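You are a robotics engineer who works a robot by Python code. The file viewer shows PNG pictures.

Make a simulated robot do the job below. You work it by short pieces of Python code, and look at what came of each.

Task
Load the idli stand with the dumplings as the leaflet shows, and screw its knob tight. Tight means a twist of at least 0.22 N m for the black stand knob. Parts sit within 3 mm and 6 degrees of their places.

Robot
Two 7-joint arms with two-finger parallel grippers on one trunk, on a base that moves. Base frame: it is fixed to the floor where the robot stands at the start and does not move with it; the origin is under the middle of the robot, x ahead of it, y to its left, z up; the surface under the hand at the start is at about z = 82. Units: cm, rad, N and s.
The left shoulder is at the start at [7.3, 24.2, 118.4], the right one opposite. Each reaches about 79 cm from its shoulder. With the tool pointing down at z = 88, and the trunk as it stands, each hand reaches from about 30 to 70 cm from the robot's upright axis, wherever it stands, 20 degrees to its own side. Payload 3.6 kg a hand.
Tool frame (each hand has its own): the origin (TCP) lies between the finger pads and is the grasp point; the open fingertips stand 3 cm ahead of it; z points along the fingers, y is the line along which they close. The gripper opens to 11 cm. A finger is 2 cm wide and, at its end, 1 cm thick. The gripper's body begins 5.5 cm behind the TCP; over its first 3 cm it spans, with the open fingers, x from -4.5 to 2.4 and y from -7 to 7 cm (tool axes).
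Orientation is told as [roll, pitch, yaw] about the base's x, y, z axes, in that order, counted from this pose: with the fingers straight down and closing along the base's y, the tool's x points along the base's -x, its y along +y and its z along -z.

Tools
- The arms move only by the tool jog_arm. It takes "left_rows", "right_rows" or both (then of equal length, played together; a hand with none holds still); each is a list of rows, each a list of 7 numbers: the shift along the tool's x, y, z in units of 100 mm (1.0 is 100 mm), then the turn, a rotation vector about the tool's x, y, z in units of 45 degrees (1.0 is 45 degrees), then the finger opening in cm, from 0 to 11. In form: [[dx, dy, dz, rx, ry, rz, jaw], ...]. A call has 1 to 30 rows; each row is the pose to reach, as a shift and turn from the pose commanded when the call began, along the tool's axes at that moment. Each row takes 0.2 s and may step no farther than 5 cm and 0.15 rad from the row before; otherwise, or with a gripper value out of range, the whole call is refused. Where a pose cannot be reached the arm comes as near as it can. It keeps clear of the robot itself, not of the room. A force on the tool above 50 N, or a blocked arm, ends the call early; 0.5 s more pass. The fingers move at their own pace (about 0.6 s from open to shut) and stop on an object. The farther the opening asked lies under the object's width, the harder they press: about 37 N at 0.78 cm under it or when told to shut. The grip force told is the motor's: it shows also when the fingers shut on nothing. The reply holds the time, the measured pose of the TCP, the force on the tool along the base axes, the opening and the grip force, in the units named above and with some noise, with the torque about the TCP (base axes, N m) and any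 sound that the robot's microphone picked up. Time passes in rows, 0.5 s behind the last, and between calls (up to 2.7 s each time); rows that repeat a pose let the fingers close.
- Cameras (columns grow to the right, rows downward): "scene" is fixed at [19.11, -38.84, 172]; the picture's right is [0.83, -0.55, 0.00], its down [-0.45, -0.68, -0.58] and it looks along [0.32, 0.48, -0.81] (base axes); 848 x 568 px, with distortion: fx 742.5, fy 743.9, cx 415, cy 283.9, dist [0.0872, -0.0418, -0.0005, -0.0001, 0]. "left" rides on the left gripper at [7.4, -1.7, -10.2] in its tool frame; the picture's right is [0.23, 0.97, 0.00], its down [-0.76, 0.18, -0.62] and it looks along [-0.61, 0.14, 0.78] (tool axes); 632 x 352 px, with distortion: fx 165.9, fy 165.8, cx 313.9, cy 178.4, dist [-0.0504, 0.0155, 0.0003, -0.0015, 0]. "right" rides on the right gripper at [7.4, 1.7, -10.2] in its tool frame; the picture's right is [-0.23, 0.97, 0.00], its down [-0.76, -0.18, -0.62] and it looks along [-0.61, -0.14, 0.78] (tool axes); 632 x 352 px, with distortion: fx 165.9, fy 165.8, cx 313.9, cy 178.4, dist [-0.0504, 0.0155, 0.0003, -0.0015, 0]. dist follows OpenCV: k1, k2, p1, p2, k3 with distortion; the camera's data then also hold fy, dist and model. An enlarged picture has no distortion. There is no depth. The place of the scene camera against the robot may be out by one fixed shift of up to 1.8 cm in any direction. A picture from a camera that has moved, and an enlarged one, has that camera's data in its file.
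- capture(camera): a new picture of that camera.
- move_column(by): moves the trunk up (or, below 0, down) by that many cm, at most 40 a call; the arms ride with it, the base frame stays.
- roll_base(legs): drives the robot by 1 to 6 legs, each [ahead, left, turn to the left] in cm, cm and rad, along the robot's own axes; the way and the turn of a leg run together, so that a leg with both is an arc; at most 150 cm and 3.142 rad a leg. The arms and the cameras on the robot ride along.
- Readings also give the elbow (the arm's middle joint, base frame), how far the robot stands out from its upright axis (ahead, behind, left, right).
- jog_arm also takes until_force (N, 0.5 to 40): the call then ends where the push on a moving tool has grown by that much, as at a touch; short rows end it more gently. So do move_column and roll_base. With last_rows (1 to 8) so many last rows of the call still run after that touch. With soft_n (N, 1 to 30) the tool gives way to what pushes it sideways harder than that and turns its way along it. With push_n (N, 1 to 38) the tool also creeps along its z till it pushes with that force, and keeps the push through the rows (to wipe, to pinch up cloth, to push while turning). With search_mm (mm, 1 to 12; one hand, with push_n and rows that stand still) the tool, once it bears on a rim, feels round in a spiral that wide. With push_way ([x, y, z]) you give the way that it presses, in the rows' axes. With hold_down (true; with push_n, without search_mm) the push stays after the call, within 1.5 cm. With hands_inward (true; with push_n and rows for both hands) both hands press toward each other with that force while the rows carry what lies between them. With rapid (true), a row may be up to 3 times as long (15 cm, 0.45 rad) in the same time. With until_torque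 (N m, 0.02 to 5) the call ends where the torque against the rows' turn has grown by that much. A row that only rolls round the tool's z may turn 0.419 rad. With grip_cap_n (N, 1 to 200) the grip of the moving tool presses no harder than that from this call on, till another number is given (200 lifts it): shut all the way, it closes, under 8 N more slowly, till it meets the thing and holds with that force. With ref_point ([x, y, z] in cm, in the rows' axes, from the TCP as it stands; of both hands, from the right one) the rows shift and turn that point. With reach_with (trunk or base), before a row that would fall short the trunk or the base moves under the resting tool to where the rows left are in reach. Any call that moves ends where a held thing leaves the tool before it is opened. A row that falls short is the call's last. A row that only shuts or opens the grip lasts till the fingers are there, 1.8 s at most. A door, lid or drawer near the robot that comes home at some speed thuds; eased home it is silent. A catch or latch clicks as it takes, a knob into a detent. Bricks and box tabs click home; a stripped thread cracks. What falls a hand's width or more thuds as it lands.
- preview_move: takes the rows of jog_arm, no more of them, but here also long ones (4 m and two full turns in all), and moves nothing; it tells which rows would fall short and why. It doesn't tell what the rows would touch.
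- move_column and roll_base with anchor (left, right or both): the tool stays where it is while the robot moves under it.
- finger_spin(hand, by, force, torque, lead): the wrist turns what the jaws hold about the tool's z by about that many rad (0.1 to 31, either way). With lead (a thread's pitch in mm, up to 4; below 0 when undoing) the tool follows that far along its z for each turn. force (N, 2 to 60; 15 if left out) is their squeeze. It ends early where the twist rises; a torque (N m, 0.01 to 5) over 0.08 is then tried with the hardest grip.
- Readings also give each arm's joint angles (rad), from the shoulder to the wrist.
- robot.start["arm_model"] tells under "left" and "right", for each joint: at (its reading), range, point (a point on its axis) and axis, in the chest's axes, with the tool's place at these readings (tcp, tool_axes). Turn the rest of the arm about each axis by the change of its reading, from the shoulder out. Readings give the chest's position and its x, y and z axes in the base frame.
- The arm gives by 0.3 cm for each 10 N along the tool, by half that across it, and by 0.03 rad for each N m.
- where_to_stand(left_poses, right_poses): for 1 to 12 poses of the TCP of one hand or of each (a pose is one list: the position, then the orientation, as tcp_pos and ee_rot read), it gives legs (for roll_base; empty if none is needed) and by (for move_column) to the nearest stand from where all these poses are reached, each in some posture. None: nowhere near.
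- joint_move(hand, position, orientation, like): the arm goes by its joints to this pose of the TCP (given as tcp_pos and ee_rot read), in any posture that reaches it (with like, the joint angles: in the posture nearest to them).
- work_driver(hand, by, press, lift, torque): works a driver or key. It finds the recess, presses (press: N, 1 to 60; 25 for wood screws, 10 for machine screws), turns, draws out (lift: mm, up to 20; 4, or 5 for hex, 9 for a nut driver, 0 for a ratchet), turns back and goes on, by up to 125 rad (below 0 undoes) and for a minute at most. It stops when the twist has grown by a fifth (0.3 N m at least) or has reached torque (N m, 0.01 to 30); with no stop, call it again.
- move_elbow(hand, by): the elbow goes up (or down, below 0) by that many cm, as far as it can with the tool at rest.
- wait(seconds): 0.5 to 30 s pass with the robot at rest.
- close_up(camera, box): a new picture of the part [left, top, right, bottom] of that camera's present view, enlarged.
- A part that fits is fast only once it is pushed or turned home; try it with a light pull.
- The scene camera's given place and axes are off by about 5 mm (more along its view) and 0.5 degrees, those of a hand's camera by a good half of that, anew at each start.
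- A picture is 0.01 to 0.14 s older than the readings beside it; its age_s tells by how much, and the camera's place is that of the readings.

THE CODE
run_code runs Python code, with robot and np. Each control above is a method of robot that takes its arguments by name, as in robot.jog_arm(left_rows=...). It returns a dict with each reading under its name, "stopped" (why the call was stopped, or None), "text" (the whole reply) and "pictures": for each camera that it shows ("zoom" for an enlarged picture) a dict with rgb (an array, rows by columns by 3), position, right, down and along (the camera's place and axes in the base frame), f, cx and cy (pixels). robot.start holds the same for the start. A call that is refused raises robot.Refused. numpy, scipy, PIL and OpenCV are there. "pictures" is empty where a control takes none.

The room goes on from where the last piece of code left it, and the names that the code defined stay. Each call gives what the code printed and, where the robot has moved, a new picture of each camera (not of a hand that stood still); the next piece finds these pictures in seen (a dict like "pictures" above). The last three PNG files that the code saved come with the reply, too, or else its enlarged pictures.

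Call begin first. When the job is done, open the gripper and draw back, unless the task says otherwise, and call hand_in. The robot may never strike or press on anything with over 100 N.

Request:
begin()

```text
The code runs in /workdir/runs/start0.
time_s: 0.0
left_tcp_pos: [30.93, 38.13, 112.07]
left_ee_rot: [0.0, -0.002, 0.001]
left_wrist_force: [-0.8, -0.9, 0.2]
left_torque: [0.0, 0.01, -0.03]
left_grip_width: 11.01
left_grip_force: 0.2
left_joint angles: [0.476, 2.056, -0.098, 2.288, 2.628, -1.758, 1.126]
left_elbow: [5.15, 51.68, 132.94]
right_tcp_pos: [41.2, -2.53, 106.52]
right_ee_rot: [0.001, 0.003, 0.001]
right_wrist_force: [0.1, -0.8, -0.2]
right_torque: [0.02, 0.03, -0.04]
right_grip_width: 10.99
right_grip_force: 0.0
right_joint angles: [1.993, 0.314, -1.641, 1.852, -1.894, 1.833, -2.199]
right_elbow: [36.49, -31.08, 126.39]
trunk travel left (down, up): [-30.0, 46.3]
robot x, y, heading: [-0.28, 0.15, 0.004]
stands out: [47.0, 27.3, 59.7, 36.4]
chest position: [5.3, -0.02, 118.61]
chest axes: [[0.989, 0.0, -0.1479], [0.0, 1.0, -0.0002], [0.1479, 0.0002, 0.989]]
at 0 s; pictures: scene, right, left
```

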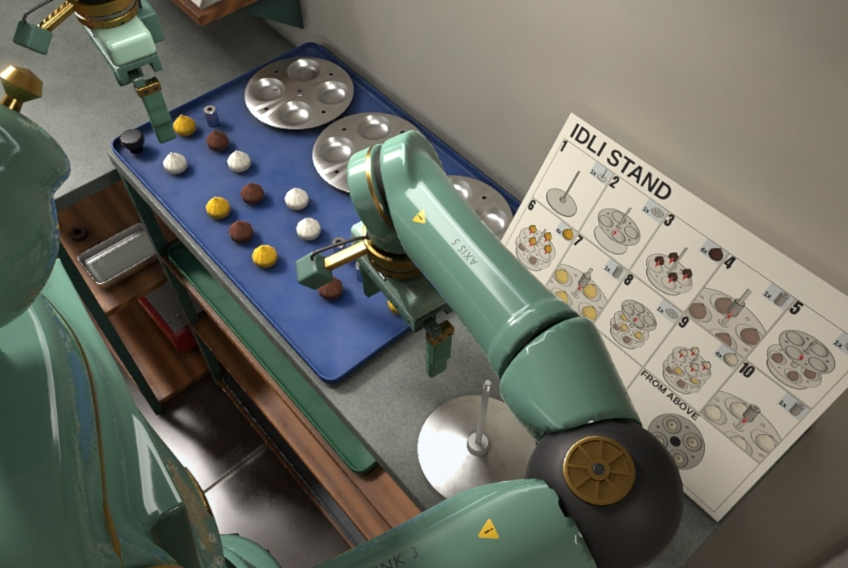

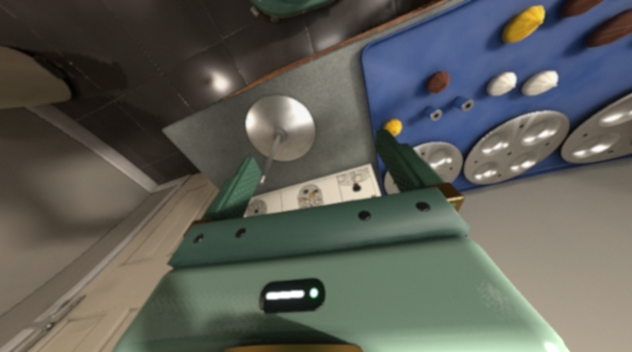

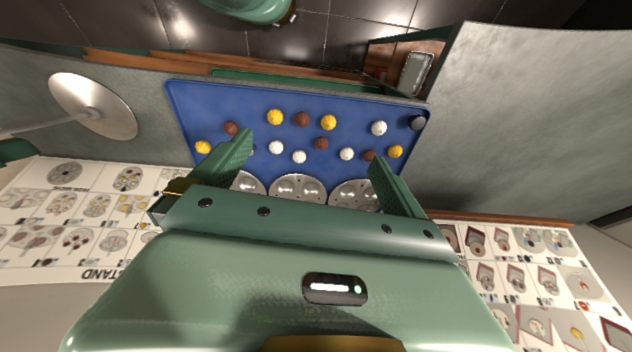

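```python
from PIL import Image
print(robot.start.keys())
r=robot.close_up(camera="scene", box=[490,100,848,340])
print(r['text'])
r=robot.close_up(camera="scene", box=[600,280,848,520])
r=robot.close_up(camera="scene", box=[90,30,430,330])
```

```text
dict_keys(['stopped', 'text', 'time_s', 'left_tcp_pos', 'left_ee_rot', 'left_wrist_force', 'left_torque', 'left_grip_width', 'left_grip_force', 'left_joint angles', 'left_elbow', 'right_tcp_pos', 'right_ee_rot', 'right_wrist_force', 'right_torque', 'right_grip_width', 'right_grip_force', 'right_joint angles', 'right_elbow', 'trunk travel left (down, up)', 'robot x, y, heading', 'stands out', 'chest position', 'chest axes', 'pictures', 'arm_model'])
2.40 times; it has an f, cx and cy of its own
at 0 s; pictures: 002_zoom.png, 003_zoom.png, 004_zoom.png
```

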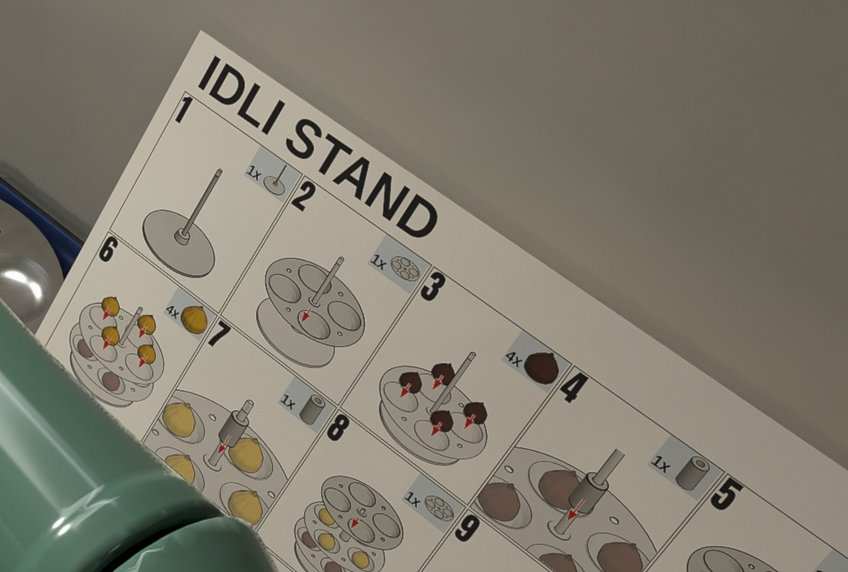

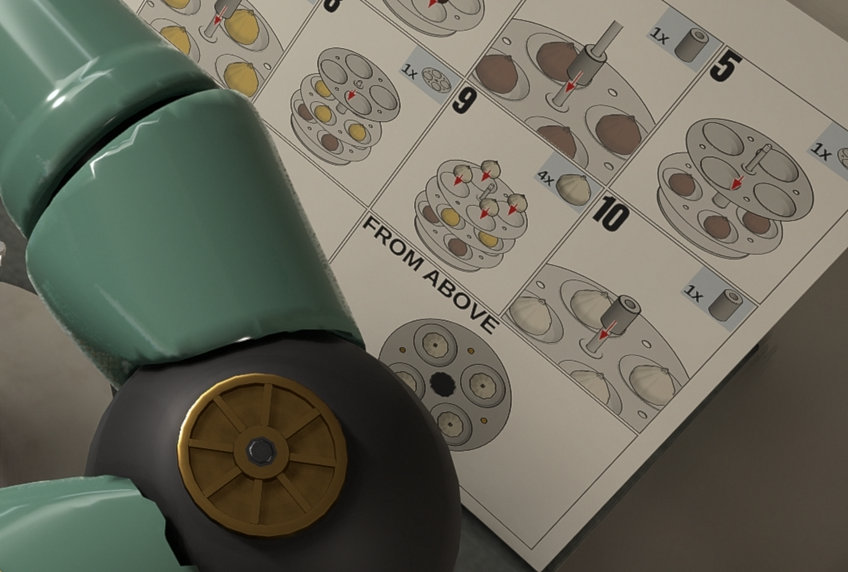

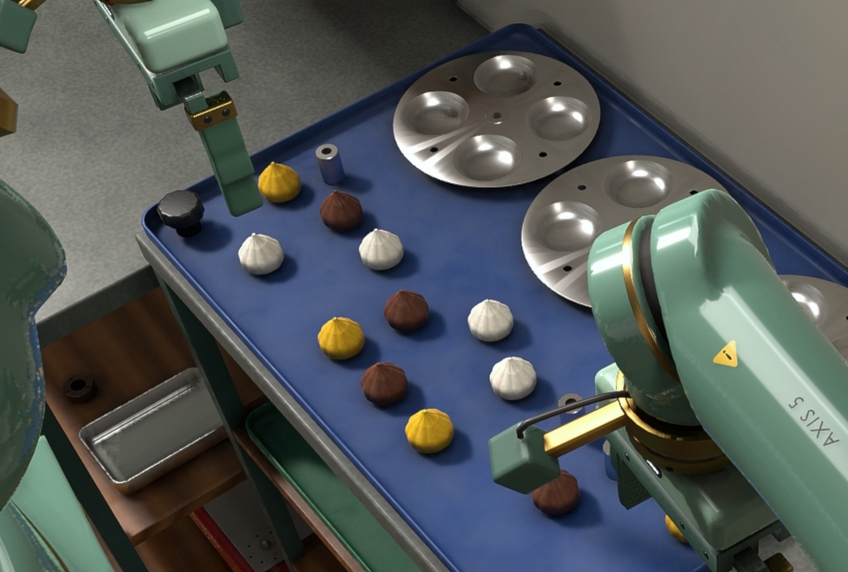

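```python
import cv2, time
from scipy.spatial.transform import Rotation as Rot
R0=np.diag([-1.,1,-1])
def eul2R(e): return Rot.from_euler('xyz',e).as_matrix()@R0
def R2eul(R): return Rot.from_matrix(R@R0.T).as_euler('xyz')
S=robot.start
print({k:(v if k!='rgb' else v.shape) for k,v in S['pictures']['scene'].items()})
print({k:(v if k!='rgb' else v.shape) for k,v in S['pictures']['left'].items()})
print({k:(v if k!='rgb' else v.shape) for k,v in r['pictures']['zoom'].items()})
def Kd(p):
    K=np.array([[p['f'],0,p['cx']],[0,p.get('fy',p['f']),p['cy']],[0,0,1.]])
    d=np.array(p.get('dist',[0,0,0,0,0]),float)
    return K,d
def camR(p):
    return np.array([p['right'],p['down'],p['along']],float).T
def ray(p,u,v):
    K,d=Kd(p)
    x=cv2.undistortPointsIter(np.array([[[u,v]]],float),K,d,None,None,(3,100,1e-9))[0,0]
    w=camR(p)@np.array([x[0],x[1],1.]); return np.array(p['position'],float), w/np.linalg.norm(w)
def onz(p,u,v,z):
    o,w=ray(p,u,v); return o+w*(z-o[2])/w[2]
def proj(p,X):
    X=np.atleast_2d(np.array(X,float))
    K,d=Kd(p); c=(X-np.array(p['position']))@np.linalg.inv(camR(p)).T
    return cv2.projectPoints(c,np.zeros(3),np.zeros(3),K,d)[0][:,0,:]
def tri(obs):
    A=np.zeros((3,3));b=np.zeros(3);rs=[]
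    for p,u,v in obs:
        o,w=ray(p,u,v);M=np.eye(3)-np.outer(w,w);A+=M;b+=M@o;rs.append((o,M))
    X=np.linalg.solve(A,b);return X,[round(float(np.linalg.norm(M@(X-o))),2) for o,M in rs]
np.set_printoptions(precision=3,suppress=True,linewidth=160)
P=S['pictures']
print(onz(P['scene'],478,445,83))
print(tri([(P['scene'],478,445),(P['right'],280,135),(P['left'],93,113)]))
print(tri([(P['scene'],218,208),(P['left'],328,122)]))
print(tri([(P['scene'],264,256),(P['left'],275,117),(P['right'],523,23)]))
print(tri([(P['scene'],132,140),(P['left'],418,122)]))
for uv in [(300,93),(368,152),(470,210),(572,113),(717,520),(487,382)]: print(uv,onz(P['scene'],*uv,83))
print(S['arm_model']['right'])
```

```text
{'position': array([ 19.11, -38.84, 172.  ]), 'right': array([ 0.8328, -0.5536,  0.    ]), 'down': array([-0.4501, -0.677 , -0.5823]), 'along': array([ 0.3224,  0.4849, -0.813 ]), 'f': 742.5, 'cx': 415.0, 'cy': 283.9, 'fy': 743.9, 'dist': array([ 0.0872, -0.0418, -0.0005, -0.0001,  0.    ]), 'model': 'radial', 'age_s': 0.105, 'rgb': (568, 848, 3)}
{'position': array([ 23.62,  36.54, 122.28]), 'right': array([-2.274e-01,  9.738e-01, -6.000e-04]), 'down': array([0.7603, 0.1779, 0.6248]), 'along': array([ 0.6085,  0.1416, -0.7809]), 'f': 165.9, 'cx': 313.9, 'cy': 178.4, 'fy': 165.8, 'dist': array([-0.0504,  0.0155,  0.0003, -0.0015,  0.    ]), 'model': 'radial', 'age_s': 0.121, 'rgb': (352, 632, 3)}
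{'position': array([ 19.11, -38.84, 172.  ]), 'right': array([ 0.8328, -0.5536,  0.    ]), 'down': array([-0.4501, -0.677 , -0.5823]), 'along': array([ 0.3224,  0.4849, -0.813 ]), 'f': 1429.8, 'cx': 717.7, 'cy': 483.1, 'age_s': 0.105, 'rgb': (572, 848, 3)}
[ 47.149 -11.139  83.   ]
(array([ 46.701, -11.207,  83.266]), [0.35, 0.29, 0.14])
(array([36.402, 42.902, 83.83 ]), [0.08, 0.08])
(array([37.969, 30.606, 83.581]), [0.19, 0.08, 0.27])
(array([30.896, 62.724, 85.258]), [0.01, 0.01])
(300, 93) [60.483 60.554 83.   ]
(368, 152) [62.902 41.308 83.   ]
(470, 210) [69.624 21.39  83.   ]
(572, 113) [97.551 29.581 83.   ]
(717, 520) [ 65.163 -34.091  83.   ]
(487, 382) [53.499 -4.602 83.   ]
{'at': [1.99247, 0.31486, -1.64131, 1.85145, -1.89351, 1.8326, -2.19929], 'range': [[-1.15192, 2.96706], [-0.40143, 2.56563], [-2.56563, 2.56563], [0.03491, 2.51327], [-2.86234, 2.86234], [-2.86234, 2.86234], [-3.00197, 3.00197]], 'point': [[1.94, -17.39, 0.02], [1.94, -24.19, 0.02], [10.06, -27.09, 3.66], [29.91, -31.09, 12.35], [33.13, -22.0, 13.05], [34.27, -2.47, 12.11], [35.08, -2.47, 6.67]], 'axis': [[0.0, -1.0, -0.0002], [0.4097, 0.0002, -0.9122], [0.8674, -0.3098, 0.3895], [-0.3888, 0.0669, 0.9189], [0.0583, 0.9971, -0.0479], [-0.6191, 0.5091, -0.5979], [0.1474, 0.0001, -0.9891]], 'slides': [False, False, False, False, False, False, False], 'tcp': [37.07, -2.47, -6.68], 'tool_axes': [[-0.9891, -0.0001, -0.1474], [-0.0002, 1.0, 0.0001], [0.1474, 0.0001, -0.9891]]}
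at 0 s; pictures: none, as the robot has not moved
```

```python
ST=dict(S)
JAW={'left':11.0,'right':11.0}
def upd(r):
    global ST
    if 'left_tcp_pos' in r or 'right_tcp_pos' in r: ST={**ST,**r}
    return r
def pose(h): return np.array(ST[h+'_tcp_pos'],float), eul2R(ST[h+'_ee_rot'])
def brief(r,h):
    print('t',r.get('time_s'),h,'pos',r[h+'_tcp_pos'],'rot',r[h+'_ee_rot'],'F',r[h+'_wrist_force'],'T',r[h+'_torque'],'w',r[h+'_grip_width'],'gf',r[h+'_grip_force'],'stop',r['stopped'])
    extra=[l for l in r['text'].split('\n') if not l.startswith(('time_s','left_','right_','trunk travel','robot x','stands out','chest ','at '))]
    if extra: print('   >>',extra)
def mkrows(h,wps,step=3.0,rstep=0.12,jaw=None,hold=0,start=None):
    p0,Rr=pose(h) if start is None else start
    rows=[];pp,Rp=p0,Rr
    j=JAW[h] if jaw is None else jaw
    for wp in wps:
        p,R=wp[0],wp[1]
        p=pp if p is None else np.array(p,float)
        R=Rp if R is None else (eul2R(R) if np.shape(R)==(3,) else R)
        if len(wp)>2 and wp[2] is not None: j=wp[2]
        rv=Rot.from_matrix(Rp.T@R).as_rotvec()
        n=max(1,int(np.ceil(max(np.linalg.norm(p-pp)/step,np.linalg.norm(rv)/rstep))))
        for i in range(1,n+1):
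            pi=pp+(p-pp)*i/n; Ri=Rp@Rot.from_rotvec(rv*i/n).as_matrix()
            rows.append(list(Rr.T@(pi-p0)/10)+list(Rot.from_matrix(Rr.T@Ri).as_rotvec()/(np.pi/4))+[j])
        pp,Rp=p,R
    rows+= [rows[-1]]*hold
    return [[float(x) for x in r_] for r_ in rows],j
def path(h,wps,step=3.0,rstep=0.12,jaw=None,hold=0,quiet=False,**kw):
    rows,j=mkrows(h,wps,step,rstep,jaw,hold)
    if len(rows)>30: raise Exception('too many rows %d'%len(rows))
    r=upd(robot.jog_arm(**{h+'_rows':rows},**kw)); JAW[h]=j
    if not quiet or r['stopped']: brief(r,h)
    return r
def go(h,p=None,R=None,**kw): return path(h,[(p,R)],**kw)
def prev(h,wps,**kw):
    rows,j=mkrows(h,wps,step=40,rstep=1.0)
    r=robot.preview_move(**{h+'_rows':rows}); print(r['text']); return r
prev('right',[([35,-20,112],None),([25,-42,108],None)])
r=path('right',[([38,-15,112],None),([25,-42,108],None)])
print(r['text'])
```

```text
right hand would fall short: row 2 (row 2: joint 4, 7 at its end (1 is at the shoulder); short by 8.7 cm and 0.0 rad; another posture of the arm reaches the last pose; with reach_with the robot looks for a place from which the rows are in reach)
t 3.4 right pos [28.56, -34.11, 108.98] rot [0.001, 0.003, 0.001] F [-0.3, 0.1, -1.3] T [0.02, 0.01, 0.01] w 10.99 gf 0.0 stop None
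   >> ['right hand out of reach, approached as far as the arm can: row 13 (row 13: joint 4, 7 at its end (1 is at the shoulder); short by 0.6 cm and 0.0 rad)', "right joints allow a turn about the tool's z of: [5.934, 0.0]"]
time_s: 3.4
left_tcp_pos: [30.96, 38.11, 112.08]
left_ee_rot: [0.0, -0.002, 0.001]
left_wrist_force: [0.3, 0.4, 0.2]
left_torque: [-0.01, 0.0, 0.0]
left_grip_width: 11.01
left_grip_force: 0.0
left_joint angles: [0.475, 2.058, -0.096, 2.286, 2.63, -1.758, 1.126]
left_elbow: [5.15, 51.68, 132.94]
right_tcp_pos: [28.56, -34.11, 108.98]
right_ee_rot: [0.001, 0.003, 0.001]
right_wrist_force: [-0.3, 0.1, -1.3]
right_torque: [0.02, 0.01, 0.01]
right_grip_width: 10.99
right_grip_force: 0.0
right_joint angles: [2.309, 1.55, -1.733, 2.47, -2.059, 2.299, -3.018]
right_elbow: [10.41, -55.29, 119.95]
right hand out of reach, approached as far as the arm can: row 13 (row 13: joint 4, 7 at its end (1 is at the shoulder); short by 0.6 cm and 0.0 rad)
right joints allow a turn about the tool's z of: [5.934, 0.0]
trunk travel left (down, up): [-30.0, 46.3]
robot x, y, heading: [-0.28, 0.15, 0.004]
stands out: [36.6, 27.3, 59.7, 61.8]
chest position: [5.3, -0.03, 118.61]
chest axes: [[0.989, 0.0, -0.1479], [0.0, 1.0, -0.0001], [0.1479, 0.0001, 0.989]]
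at 3 s; pictures: scene, right
```

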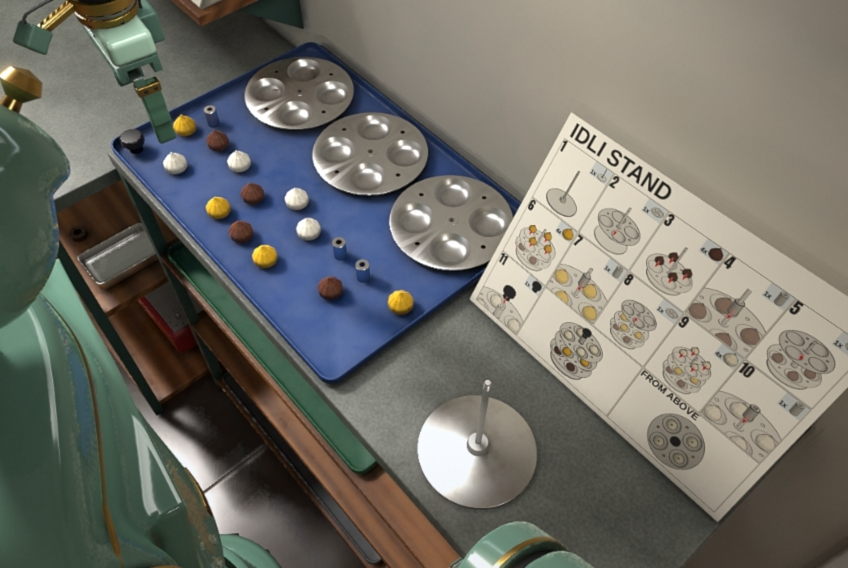

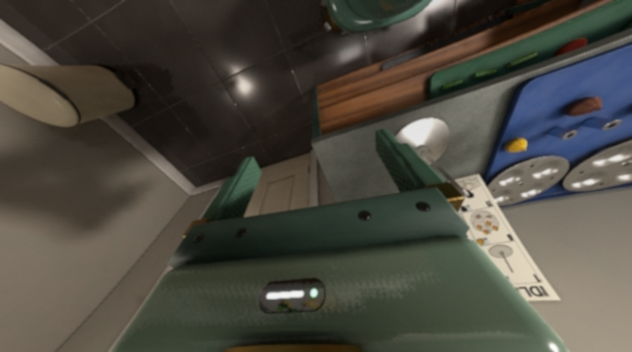

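```python
def zoom(cam,box):
    return robot.close_up(camera=cam,box=[int(b) for b in box])['pictures']['zoom']
# rectify leaflet panels
sc=seen['scene']
zs=[]
for box in [[465,150,635,265],[465,230,635,345],[520,290,690,405],[590,200,760,315],[590,290,760,405],[680,250,848,365],[680,340,848,455],[610,400,780,515]]:
    zs.append(zoom('scene',box))
# plane homography from corners (undistorted)
K,d=Kd(sc)
def und(p,uv):
    K,d=Kd(p); return cv2.undistortPoints(np.array(uv,float).reshape(-1,1,2),K,d)[:,0,:]
print(zs[0]['f'],zs[0]['cx'],zs[0]['cy'])
src=und(sc,[(572,113),(470,300),(717,520)])
# 4th corner as intersection of top edge & right edge
def line(a,b): return np.cross(np.r_[a,1],np.r_[b,1])
e=und(sc,[(572,113),(847,296),(717,520),(847,395)])
x=np.cross(line(e[0],e[1]),line(e[2],e[3]));x=x[:2]/x[2]
W,H=2400,1700
Hm=cv2.getPerspectiveTransform(np.float32([[0,0],[0,H],[W,H],[W,0]]),np.float32(list(src)+[x]))
out=np.zeros((H,W,3),np.uint8)
for z in zs:
    Kz,_=Kd(z)
    im=cv2.warpPerspective(z['rgb'],Kz@Hm,(W,H),flags=cv2.WARP_INVERSE_MAP|cv2.INTER_CUBIC)
    m=cv2.warpPerspective(np.ones(z['rgb'].shape[:2],np.uint8),Kz@Hm,(W,H),flags=cv2.WARP_INVERSE_MAP|cv2.INTER_NEAREST)
    m=cv2.erode(m,np.ones((7,7),np.uint8))
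    out[m>0]=im[m>0]
Image.fromarray(out[200:1200,:1450]).save('l1.png')
Image.fromarray(out[200:1200,950:]).save('l2.png')
Image.fromarray(out[1100:,:]).save('l3.png')
```

```text
3706.9 -245.8 664.8
at 3 s; pictures: l1.png, l2.png
```

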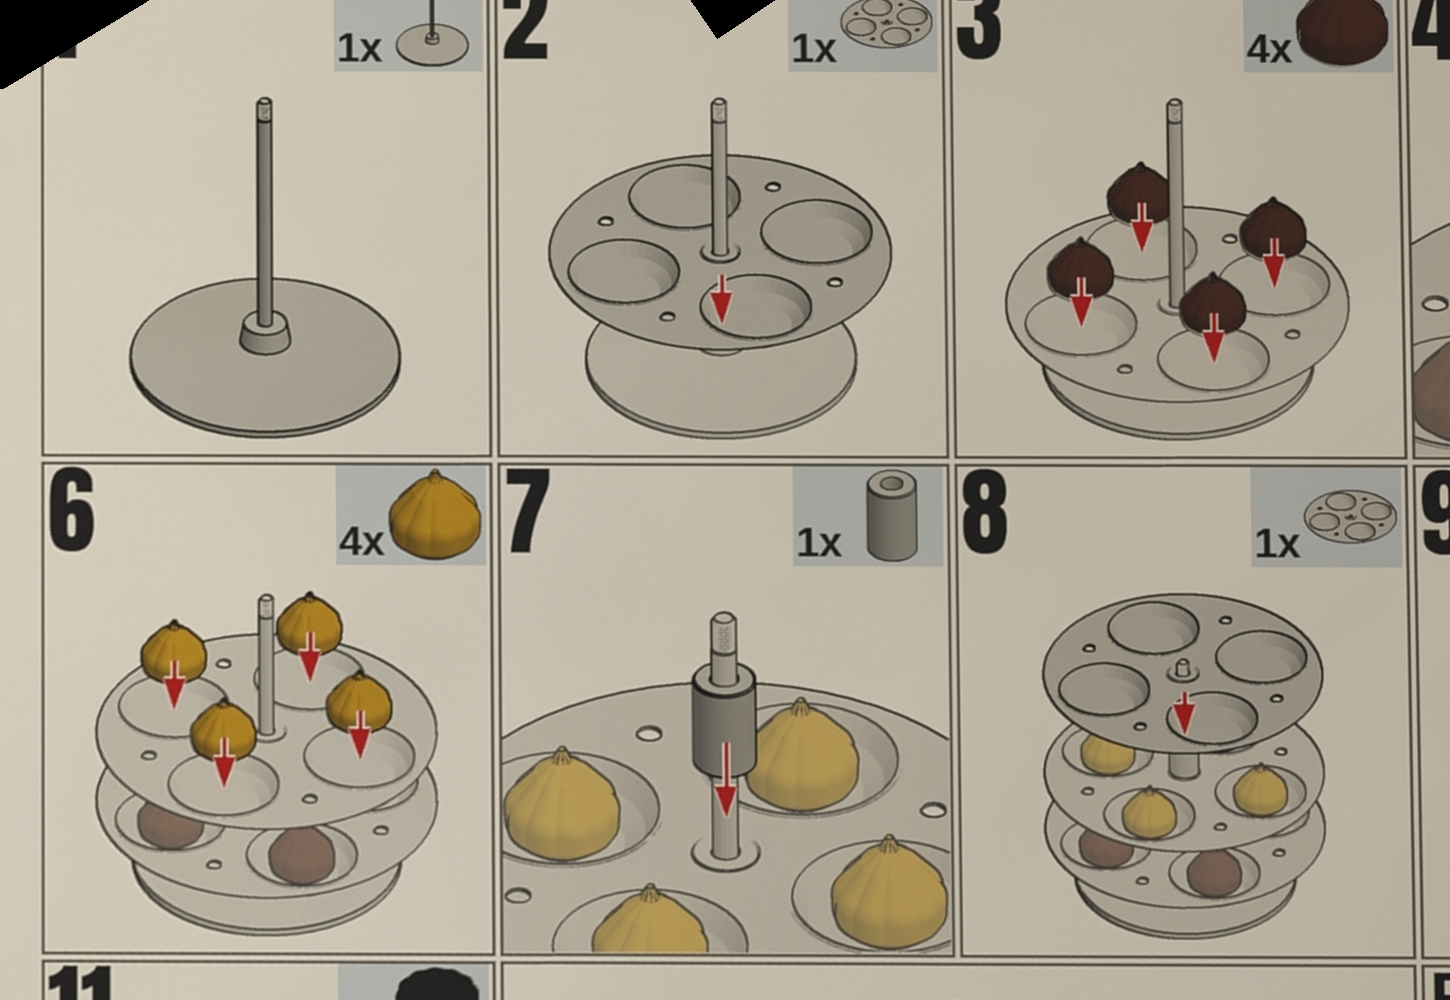

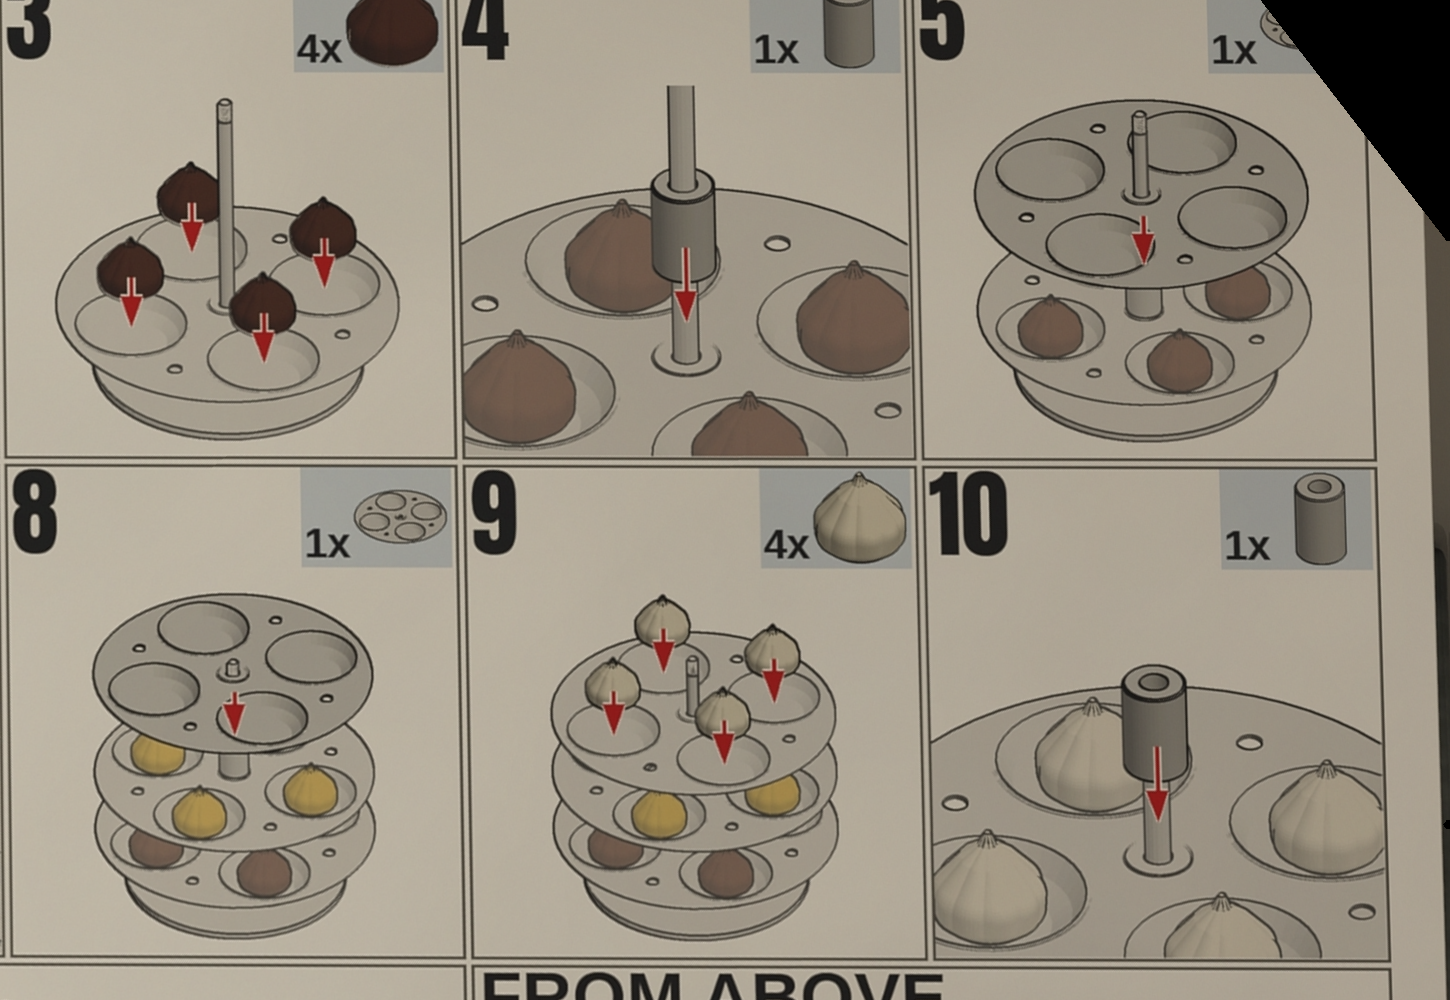

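View /workdir/runs/start0/l3.png

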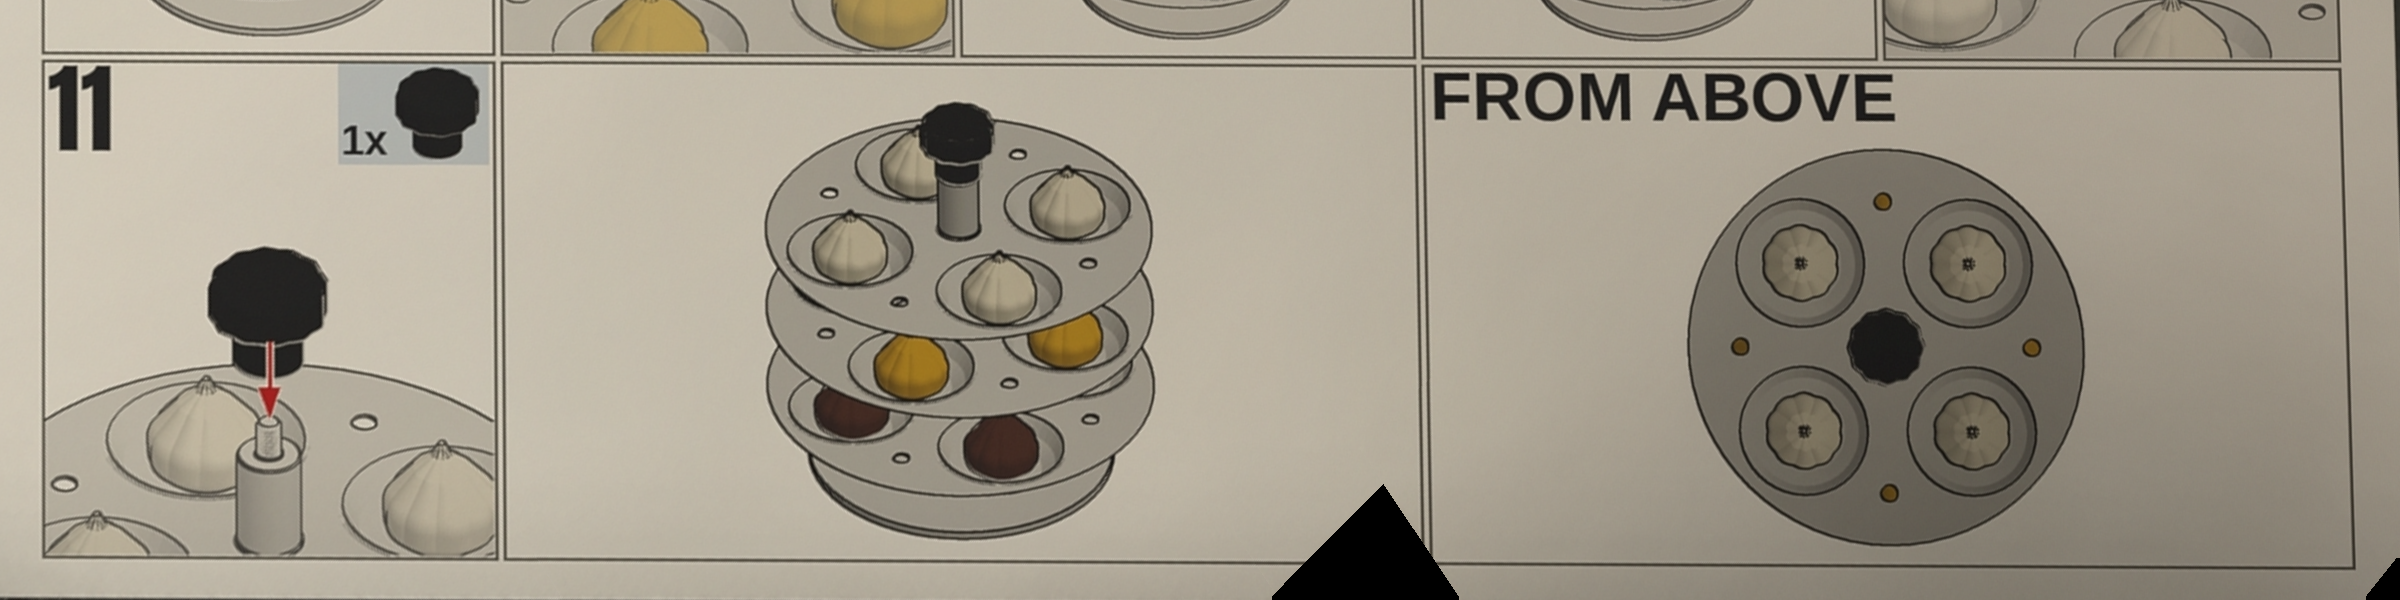

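```python
z1=zoom('scene',[385,365,585,520]); z2=zoom('scene',[300,160,530,320]); z3=zoom('scene',[105,50,365,200])
```

```text
at 3 s; pictures: 016_zoom.png, 017_zoom.png, 018_zoom.png
```

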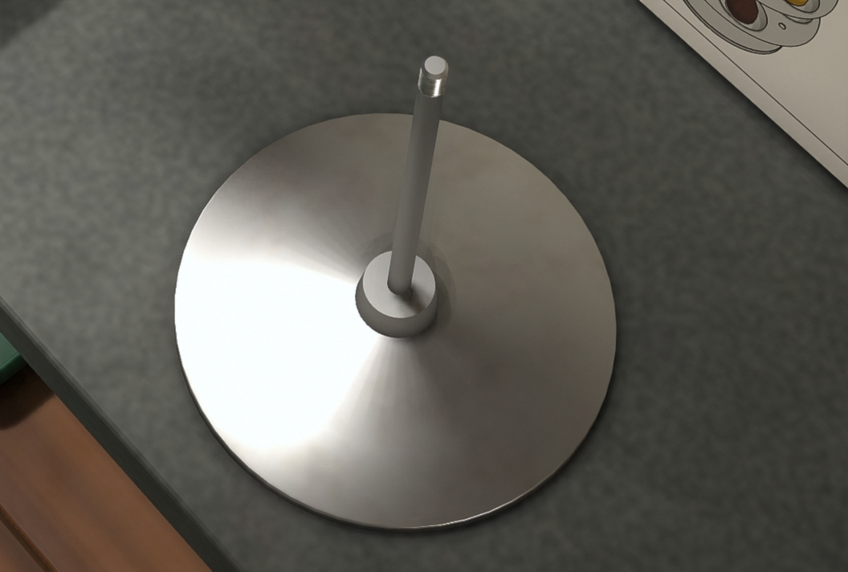

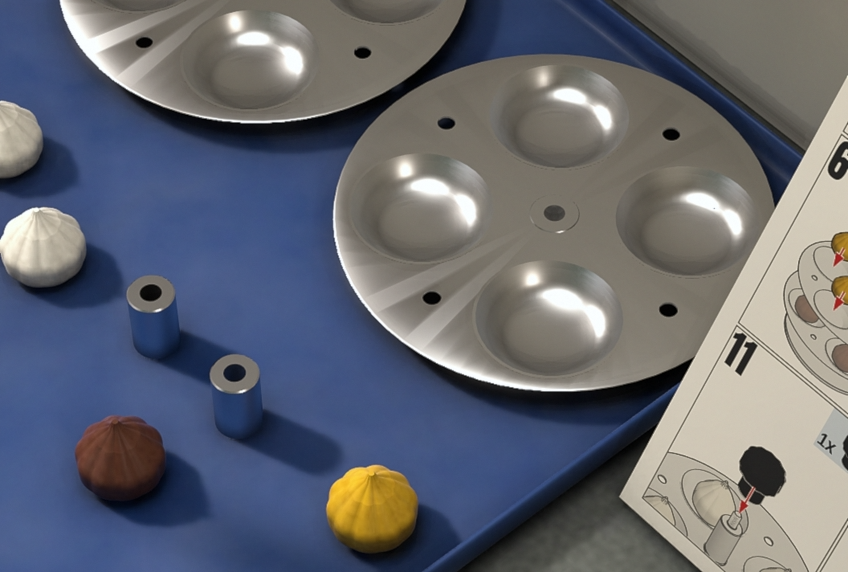

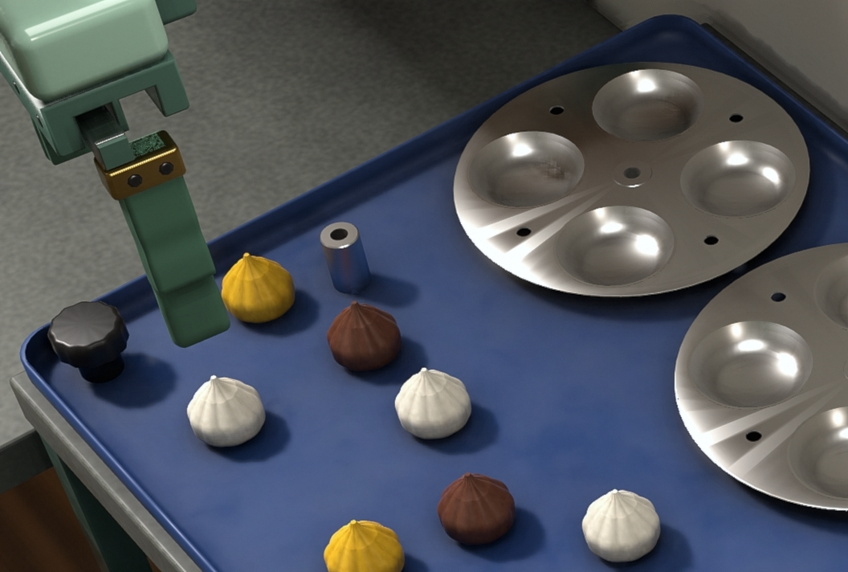

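```python
for n,p,uv,z in [('pl3c',z2,(554,214),83.7),('pl3 L',z2,(334,214),83.7),('pl3 well',z2,(548,318),83.7),('pl3 hole',z2,(432,298),83.7),('pl1c',z3,(632,173),83.7),('base c',z1,(396,320),82.3),('baseL',z1,(175,310),82.3),('baseR',z1,(616,330),82.3)]:
    print(n,onz(p,*uv,z))
for uv in [(470,300),(717,520),(332,381),(111,146),(312,43),(365,445),(455,550)]: print(uv,onz(sc,*uv,82))
prev('left',[([48,40,104],[0,-0.35,0])])
r=go('left',[48,40,104],[0,-0.35,0])
```

```text
pl3c [65.595 20.865 83.7  ]
pl3 L [57.634 26.157 83.7  ]
pl3 well [62.064 16.307 83.7  ]
pl3 hole [58.587 19.915 83.7  ]
pl1c [60.315 60.286 83.7  ]
base c [ 46.796 -11.56   82.3  ]
baseL [40.683 -7.059 82.3  ]
baseR [ 52.853 -16.022  82.3  ]
(470, 300) [59.916  7.955 82.   ]
(717, 520) [ 65.68  -34.038  82.   ]
(332, 381) [36.416  7.583 82.   ]
(111, 146) [27.874 67.045 82.   ]
(312, 43) [69.729 72.922 82.   ]
(365, 445) [35.36  -2.786 82.   ]
(455, 550) [ 37.424 -19.804  82.   ]
every row is in reach
t 5.5 left pos [47.83, 39.94, 103.87] rot [0.002, -0.349, 0.001] F [-0.1, -0.6, 0.2] T [0.02, 0.03, -0.01] w 11.01 gf 0.0 stop None
   >> ["left joints allow a turn about the tool's z of: [4.014, -2.618]"]
at 5 s; pictures: scene, left
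```

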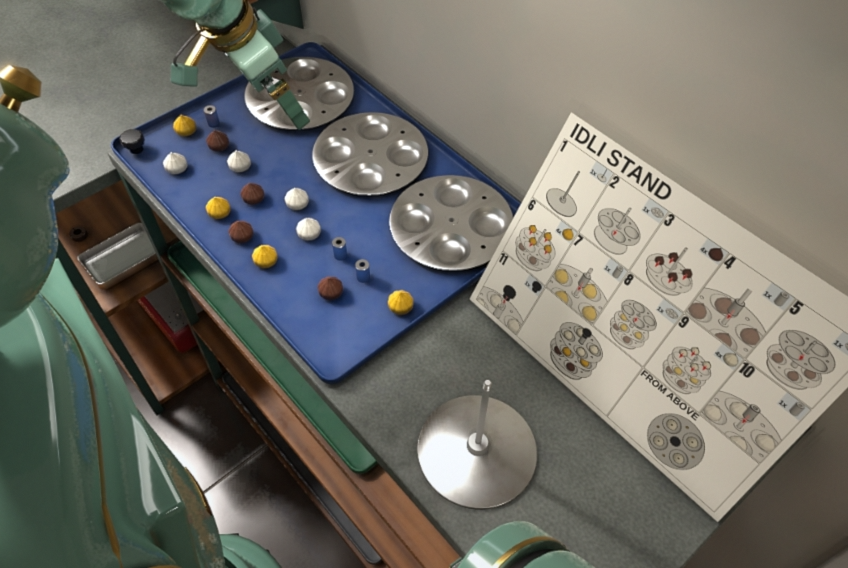

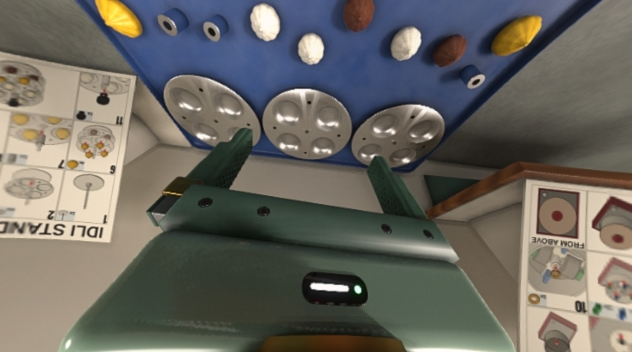

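```python
LA=seen['left']; SC0=seen['scene']
la1=zoom('left',[245,80,375,165]); la2=zoom('left',[150,65,290,160]); la3=zoom('left',[335,90,475,175])
print(la1['position'],la1['f'],la1['rgb'].shape)
```

```text
[ 37.54  38.22 110.94] 666.5 (351, 632, 3)
at 5 s; pictures: 022_zoom.png, 023_zoom.png, 024_zoom.png
```

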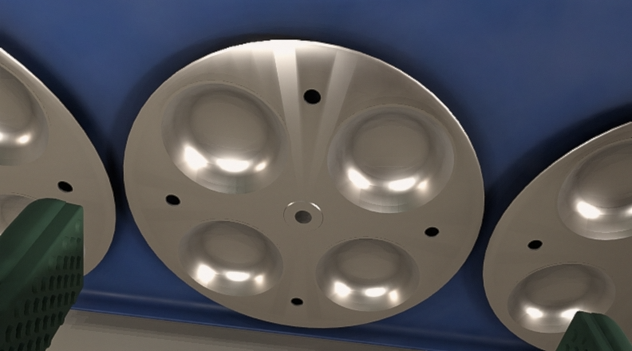

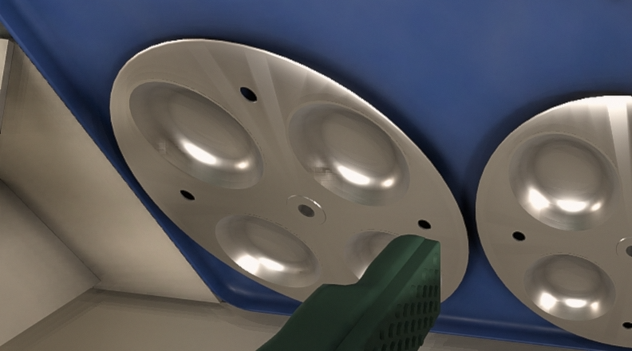

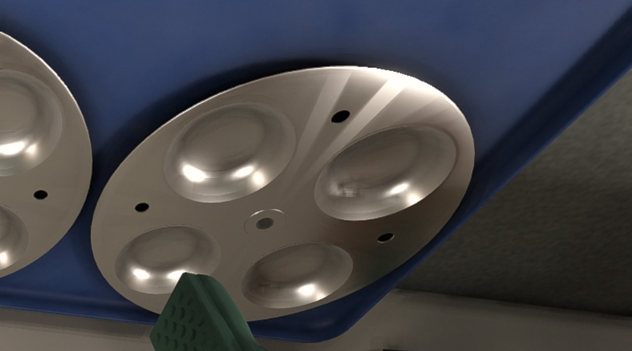

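```python
print('pl3 c',tri([(z2,554,213),(la2,306,210)]))
print('pl3 h',tri([(z2,432,298),(la2,248,94)]))
print('pl3 h',tri([(z2,446,123),(la2,425,224)]))
print('pl3 h',tri([(z2,668,310),(la2,187,195)]))
print('pl1 c',tri([(z3,632,173),(la3,264,223)]))
print('pl1 h',tri([(z3,523,232),(la3,341,117)]))
print('pl1 h',tri([(z3,556,110),(la3,385,237)]))
print('pl1 h',tri([(z3,711,240),(la3,142,207)]))
print('pl2 h',tri([(z2,144,42),(la1,312,96)]))
print('pl2 h',tri([(z2,362,52),(la1,173,200)]))
print('sp',tri([(z2,151,292),(LA,212,32)]),tri([(z2,234,372),(LA,168,23)]),tri([(z3,339,234),(LA,477,80)]))
print('rod',tri([(z1,434,65),(P['right'],262,180)]))
for pit in [-0.8,-1.0,-1.2]:
    prev('left',[([48,38,98],[0,pit,0])])
    R=eul2R([0,pit,0]); print(pit,np.array([48,38,98])+R@[7.4,-1.7,-10.2])
```

```text
pl3 c (array([65.265, 20.615, 83.895]), [0.24, 0.24])
pl3 h (array([58.329, 19.746, 83.791]), [0.2, 0.2])
pl3 h (array([64.344, 27.599, 83.848]), [0.22, 0.22])
pl3 h (array([66.217, 13.642, 83.797]), [0.25, 0.25])
pl1 c (array([59.71 , 58.96 , 84.624]), [0.22, 0.22])
pl1 h (array([52.601, 57.648, 85.097]), [0.11, 0.11])
pl1 h (array([58.63 , 65.462, 84.86 ]), [0.27, 0.27])
pl1 h (array([60.769, 52.402, 84.298]), [0.2, 0.2])
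pl2 h (array([55.607, 39.191, 84.092]), [0.16, 0.16])
pl2 h (array([63.544, 33.221, 83.965]), [0.21, 0.21])
sp (array([48.015, 25.3  , 85.653]), [0.14, 0.14]) (array([48.626, 19.907, 85.469]), [0.3, 0.3]) (array([43.391, 57.989, 89.325]), [0.01, 0.01])
rod (array([ 46.858, -10.977,  98.797]), [0.54, 0.54])
every row is in reach
-0.8 [35.527 36.3   99.798]
every row is in reach
-1.0 [35.419 36.3   97.284]
every row is in reach
-1.2 [35.812 36.3   94.799]
at 5 s; pictures: scene
```

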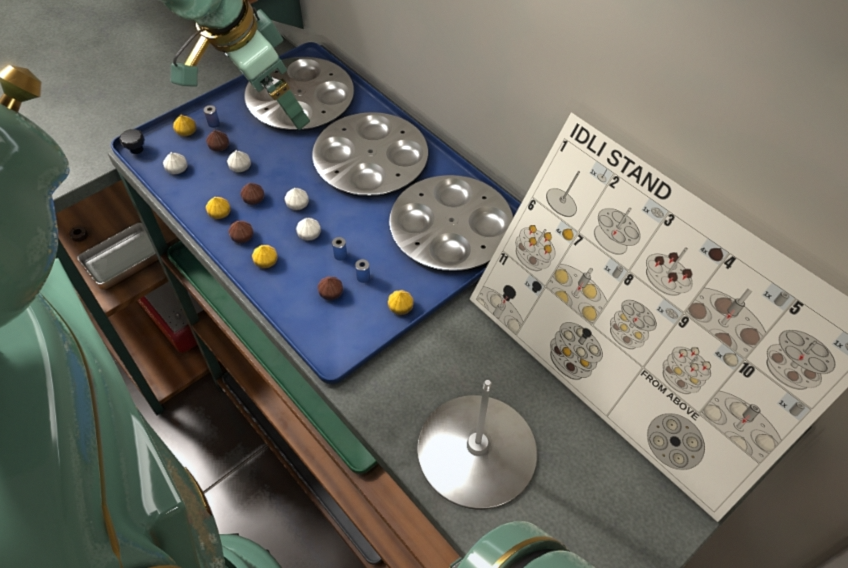

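```python
prev('left',[([50,38,98],[0,-1.0,0]),([50,38,91.5],[0,-1.0,0])])
r=go('left',[50,38,98],[0,-1.0,0])
r=go('left',[50,38,91.5],[0,-1.0,0],step=2)
print(r['left_elbow'],r['left_joint angles'])
lb=robot.capture(camera='left')['pictures']['left']
print(proj(lb,[[62.5,40,83.9],[53,39,83.9]]))
u,v=proj(lb,[62.5,40,83.9])[0]
lb1=zoom('left',[u-90,max(0,v-70),u+90,max(0,v-70)+100])
```

```text
every row is in reach
t 7.2 left pos [50.14, 38.09, 98.28] rot [-0.008, -1.001, 0.004] F [-0.3, 0.2, 0.0] T [0.02, -0.03, -0.01] w 11.01 gf 0.0 stop None
   >> ["left joints allow a turn about the tool's z of: [6.109, -1.396]"]
t 8.5 left pos [49.86, 38.07, 91.54] rot [0.0, -0.997, -0.001] F [-0.2, -0.2, -0.1] T [0.01, -0.01, 0.02] w 11.01 gf 0.0 stop None
   >> ["left joints allow a turn about the tool's z of: [6.109, -0.873]"]
[18.32, 53.59, 120.55] [-1.031, 1.885, 0.461, 2.115, 0.047, -0.848, 2.206]
[[325.405 120.466]
 [334.455  94.243]]
at 8 s; pictures: scene, left, 033_zoom.png
```

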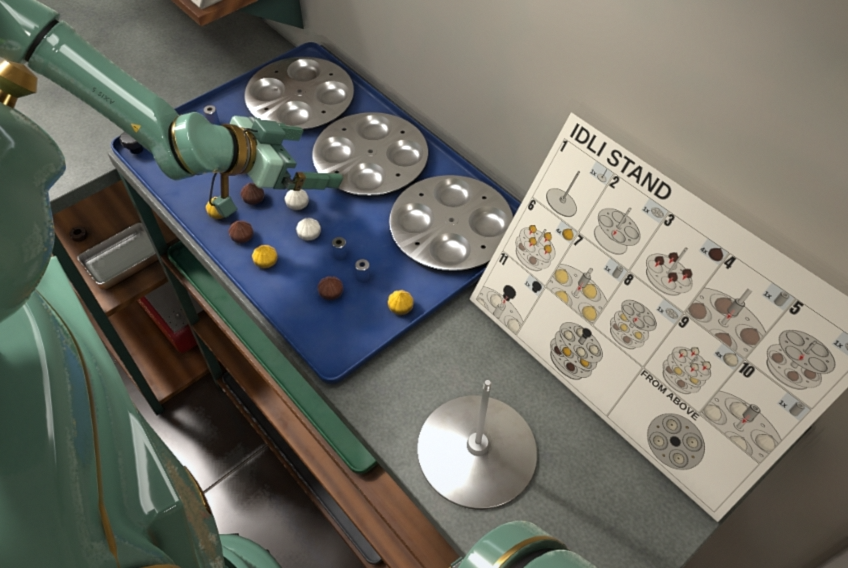

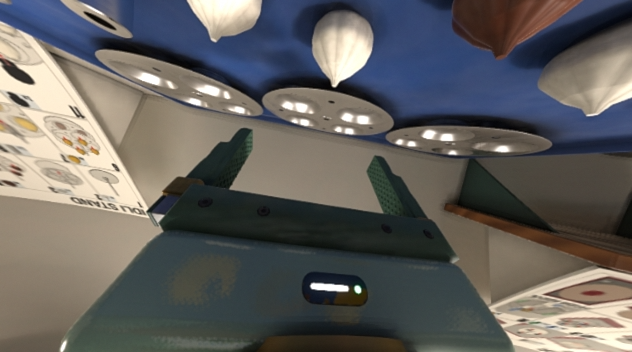

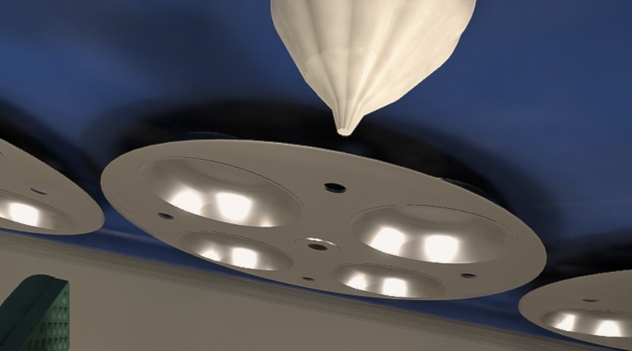

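```python
from scipy import ndimage as ndi
from scipy.optimize import least_squares
def Rz(a): return Rot.from_euler('z',a).as_matrix()
FE={}
for k,c in {'C':(65.3,20.7),'B':(62.6,40.2),'A':(60.0,59.6)}.items():
    for i in range(4):
        a=np.radians(7.5+90*i); FE[k+str(i)]=np.array([c[0]+7*np.cos(a),c[1]+7*np.sin(a),83.8])
OBS=[]
def find_dark(z,X,rad_cm=1.3):
    uv=proj(z,X)[0]; dist=np.linalg.norm(X-z['position']); s=z['f']/((X-z['position'])@z['along'])
    R_=int(rad_cm*s); g=z['rgb'].astype(float).max(2)
    x0,y0=int(uv[0])-R_,int(uv[1])-R_
    if x0<0 or y0<0 or x0+2*R_>=g.shape[1] or y0+2*R_>=g.shape[0]: 
        x0=max(x0,0);y0=max(y0,0)
    w=g[y0:y0+2*R_,x0:x0+2*R_]
    if w.size<100: return None
    w=ndi.gaussian_filter(w,0.7)
    med=np.median(w); mn=w.min()
    if mn>0.55*med: return None
    lab,n=ndi.label(w<(med+mn)/2); best=None
    for i in range(1,n+1):
        m=lab==i; ys,xs=np.nonzero(m)
        if xs.min()==0 or ys.min()==0 or xs.max()==w.shape[1]-1 or ys.max()==w.shape[0]-1: continue
        m=ndi.binary_fill_holes(m); ys,xs=np.nonzero(m)
        ev=np.linalg.eigvalsh(np.cov(xs,ys)) if len(xs)>8 else [0,0]
        L=4*np.sqrt(max(ev))/s
        if 0.55<L<1.6 and (best is None or len(xs)>best[2]): best=(xs.mean()+x0,ys.mean()+y0,len(xs))
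    return best
def zoom_at(cam,p,X,hw=None):
    u,v=proj(p,X)[0]; H_,W_=p['rgb'].shape[:2]
    if (np.array(X)-p['position'])@p['along']<2 or not(8<u<W_-8 and 8<v<H_-8): return None
    hw=hw or W_/12; hh=hw*H_/W_
    u=min(max(u,hw),W_-hw); v=min(max(v,hh),H_-hh)
    return zoom(cam,[u-hw,v-hh,u+hw,v+hh])
VIEW=[0]
def collect(cam,names=None):
    p=robot.capture(camera=cam)['pictures'][cam]; VIEW[0]+=1; got=[]
    for k in names or FE:
        X=FE[k]
        if cam!='scene' and proj(p,X)[0][1]>185: continue
        z=zoom_at(cam,p,X)
        if z is None: continue
        b=find_dark(z,X)
        if b is None: continue
        OBS.append(dict(k=k,cam=cam,view=VIEW[0],o=np.array(z['position']),Rc=camR(z),x=np.array([(b[0]-z['cx'])/z['f'],(b[1]-z['cy'])/z['f']]))); got.append(k)
    print(cam,got)
t=time.time()
collect('left')
r=go('left',[50,38,100],[0,-1.0,0])
r=go('left',[55,40,100],[0,-0.4,0],hold=2); collect('left')
print(time.time()-t)
r=go('left',[58,28,100],[0,-0.3,-0.5],hold=2); collect('left')
r=go('left',[55,52,100],[0,-0.3,0.3],hold=2); collect('left')
r=go('left',[60,40,102],[0,-0.1,0.9],hold=2); collect('left')
Image.fromarray(robot.capture(camera='left')['pictures']['left']['rgb']).save('a.png')
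```

```text
left ['C0', 'C2', 'C3', 'B0', 'B1', 'B2', 'B3', 'A0', 'A2']
t 9.5 left pos [50.13, 38.1, 99.83] rot [0.009, -1.001, -0.009] F [0.5, 1.3, 0.1] T [-0.01, -0.05, 0.0] w 11.01 gf 0.1 stop None
   >> ["left joints allow a turn about the tool's z of: [6.109, -1.396]"]
t 11.3 left pos [54.97, 39.82, 100.15] rot [-0.001, -0.401, 0.002] F [-0.3, 0.4, 0.1] T [-0.01, -0.02, -0.01] w 11.01 gf 0.1 stop None
   >> ["left joints allow a turn about the tool's z of: [3.84, -2.618]"]
left ['C0', 'C1', 'C2', 'C3', 'B0', 'B1', 'B2', 'B3', 'A0', 'A1', 'A2', 'A3']
25.195921897888184
t 12.8 left pos [57.96, 28.0, 100.05] rot [0.003, -0.302, -0.504] F [-0.2, -0.6, -0.1] T [0.0, -0.03, 0.01] w 11.01 gf 0.0 stop None
   >> ["left joints allow a turn about the tool's z of: [3.491, -2.793]"]
left ['C0', 'C1', 'C2', 'C3', 'B0', 'B1', 'B2', 'B3', 'A0', 'A3']
t 15.2 left pos [55.08, 52.09, 100.05] rot [-0.004, -0.296, 0.303] F [0.3, -0.3, 0.0] T [0.0, 0.01, 0.02] w 11.01 gf 0.1 stop None
   >> ["left joints allow a turn about the tool's z of: [3.84, -2.793]"]
left ['C0', 'C1', 'B0', 'B1', 'B2', 'B3', 'A0', 'A1', 'A2', 'A3']
t 17.7 left pos [59.93, 40.13, 101.79] rot [0.002, -0.102, 0.899] F [-0.9, 0.6, -0.5] T [-0.02, -0.05, -0.01] w 11.01 gf 0.1 stop None
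   >> ["left joints allow a turn about the tool's z of: [4.712, -1.571]"]
left ['C1', 'B0', 'B1', 'B2', 'B3', 'A3']
at 18 s; pictures: scene, left, a.png
```

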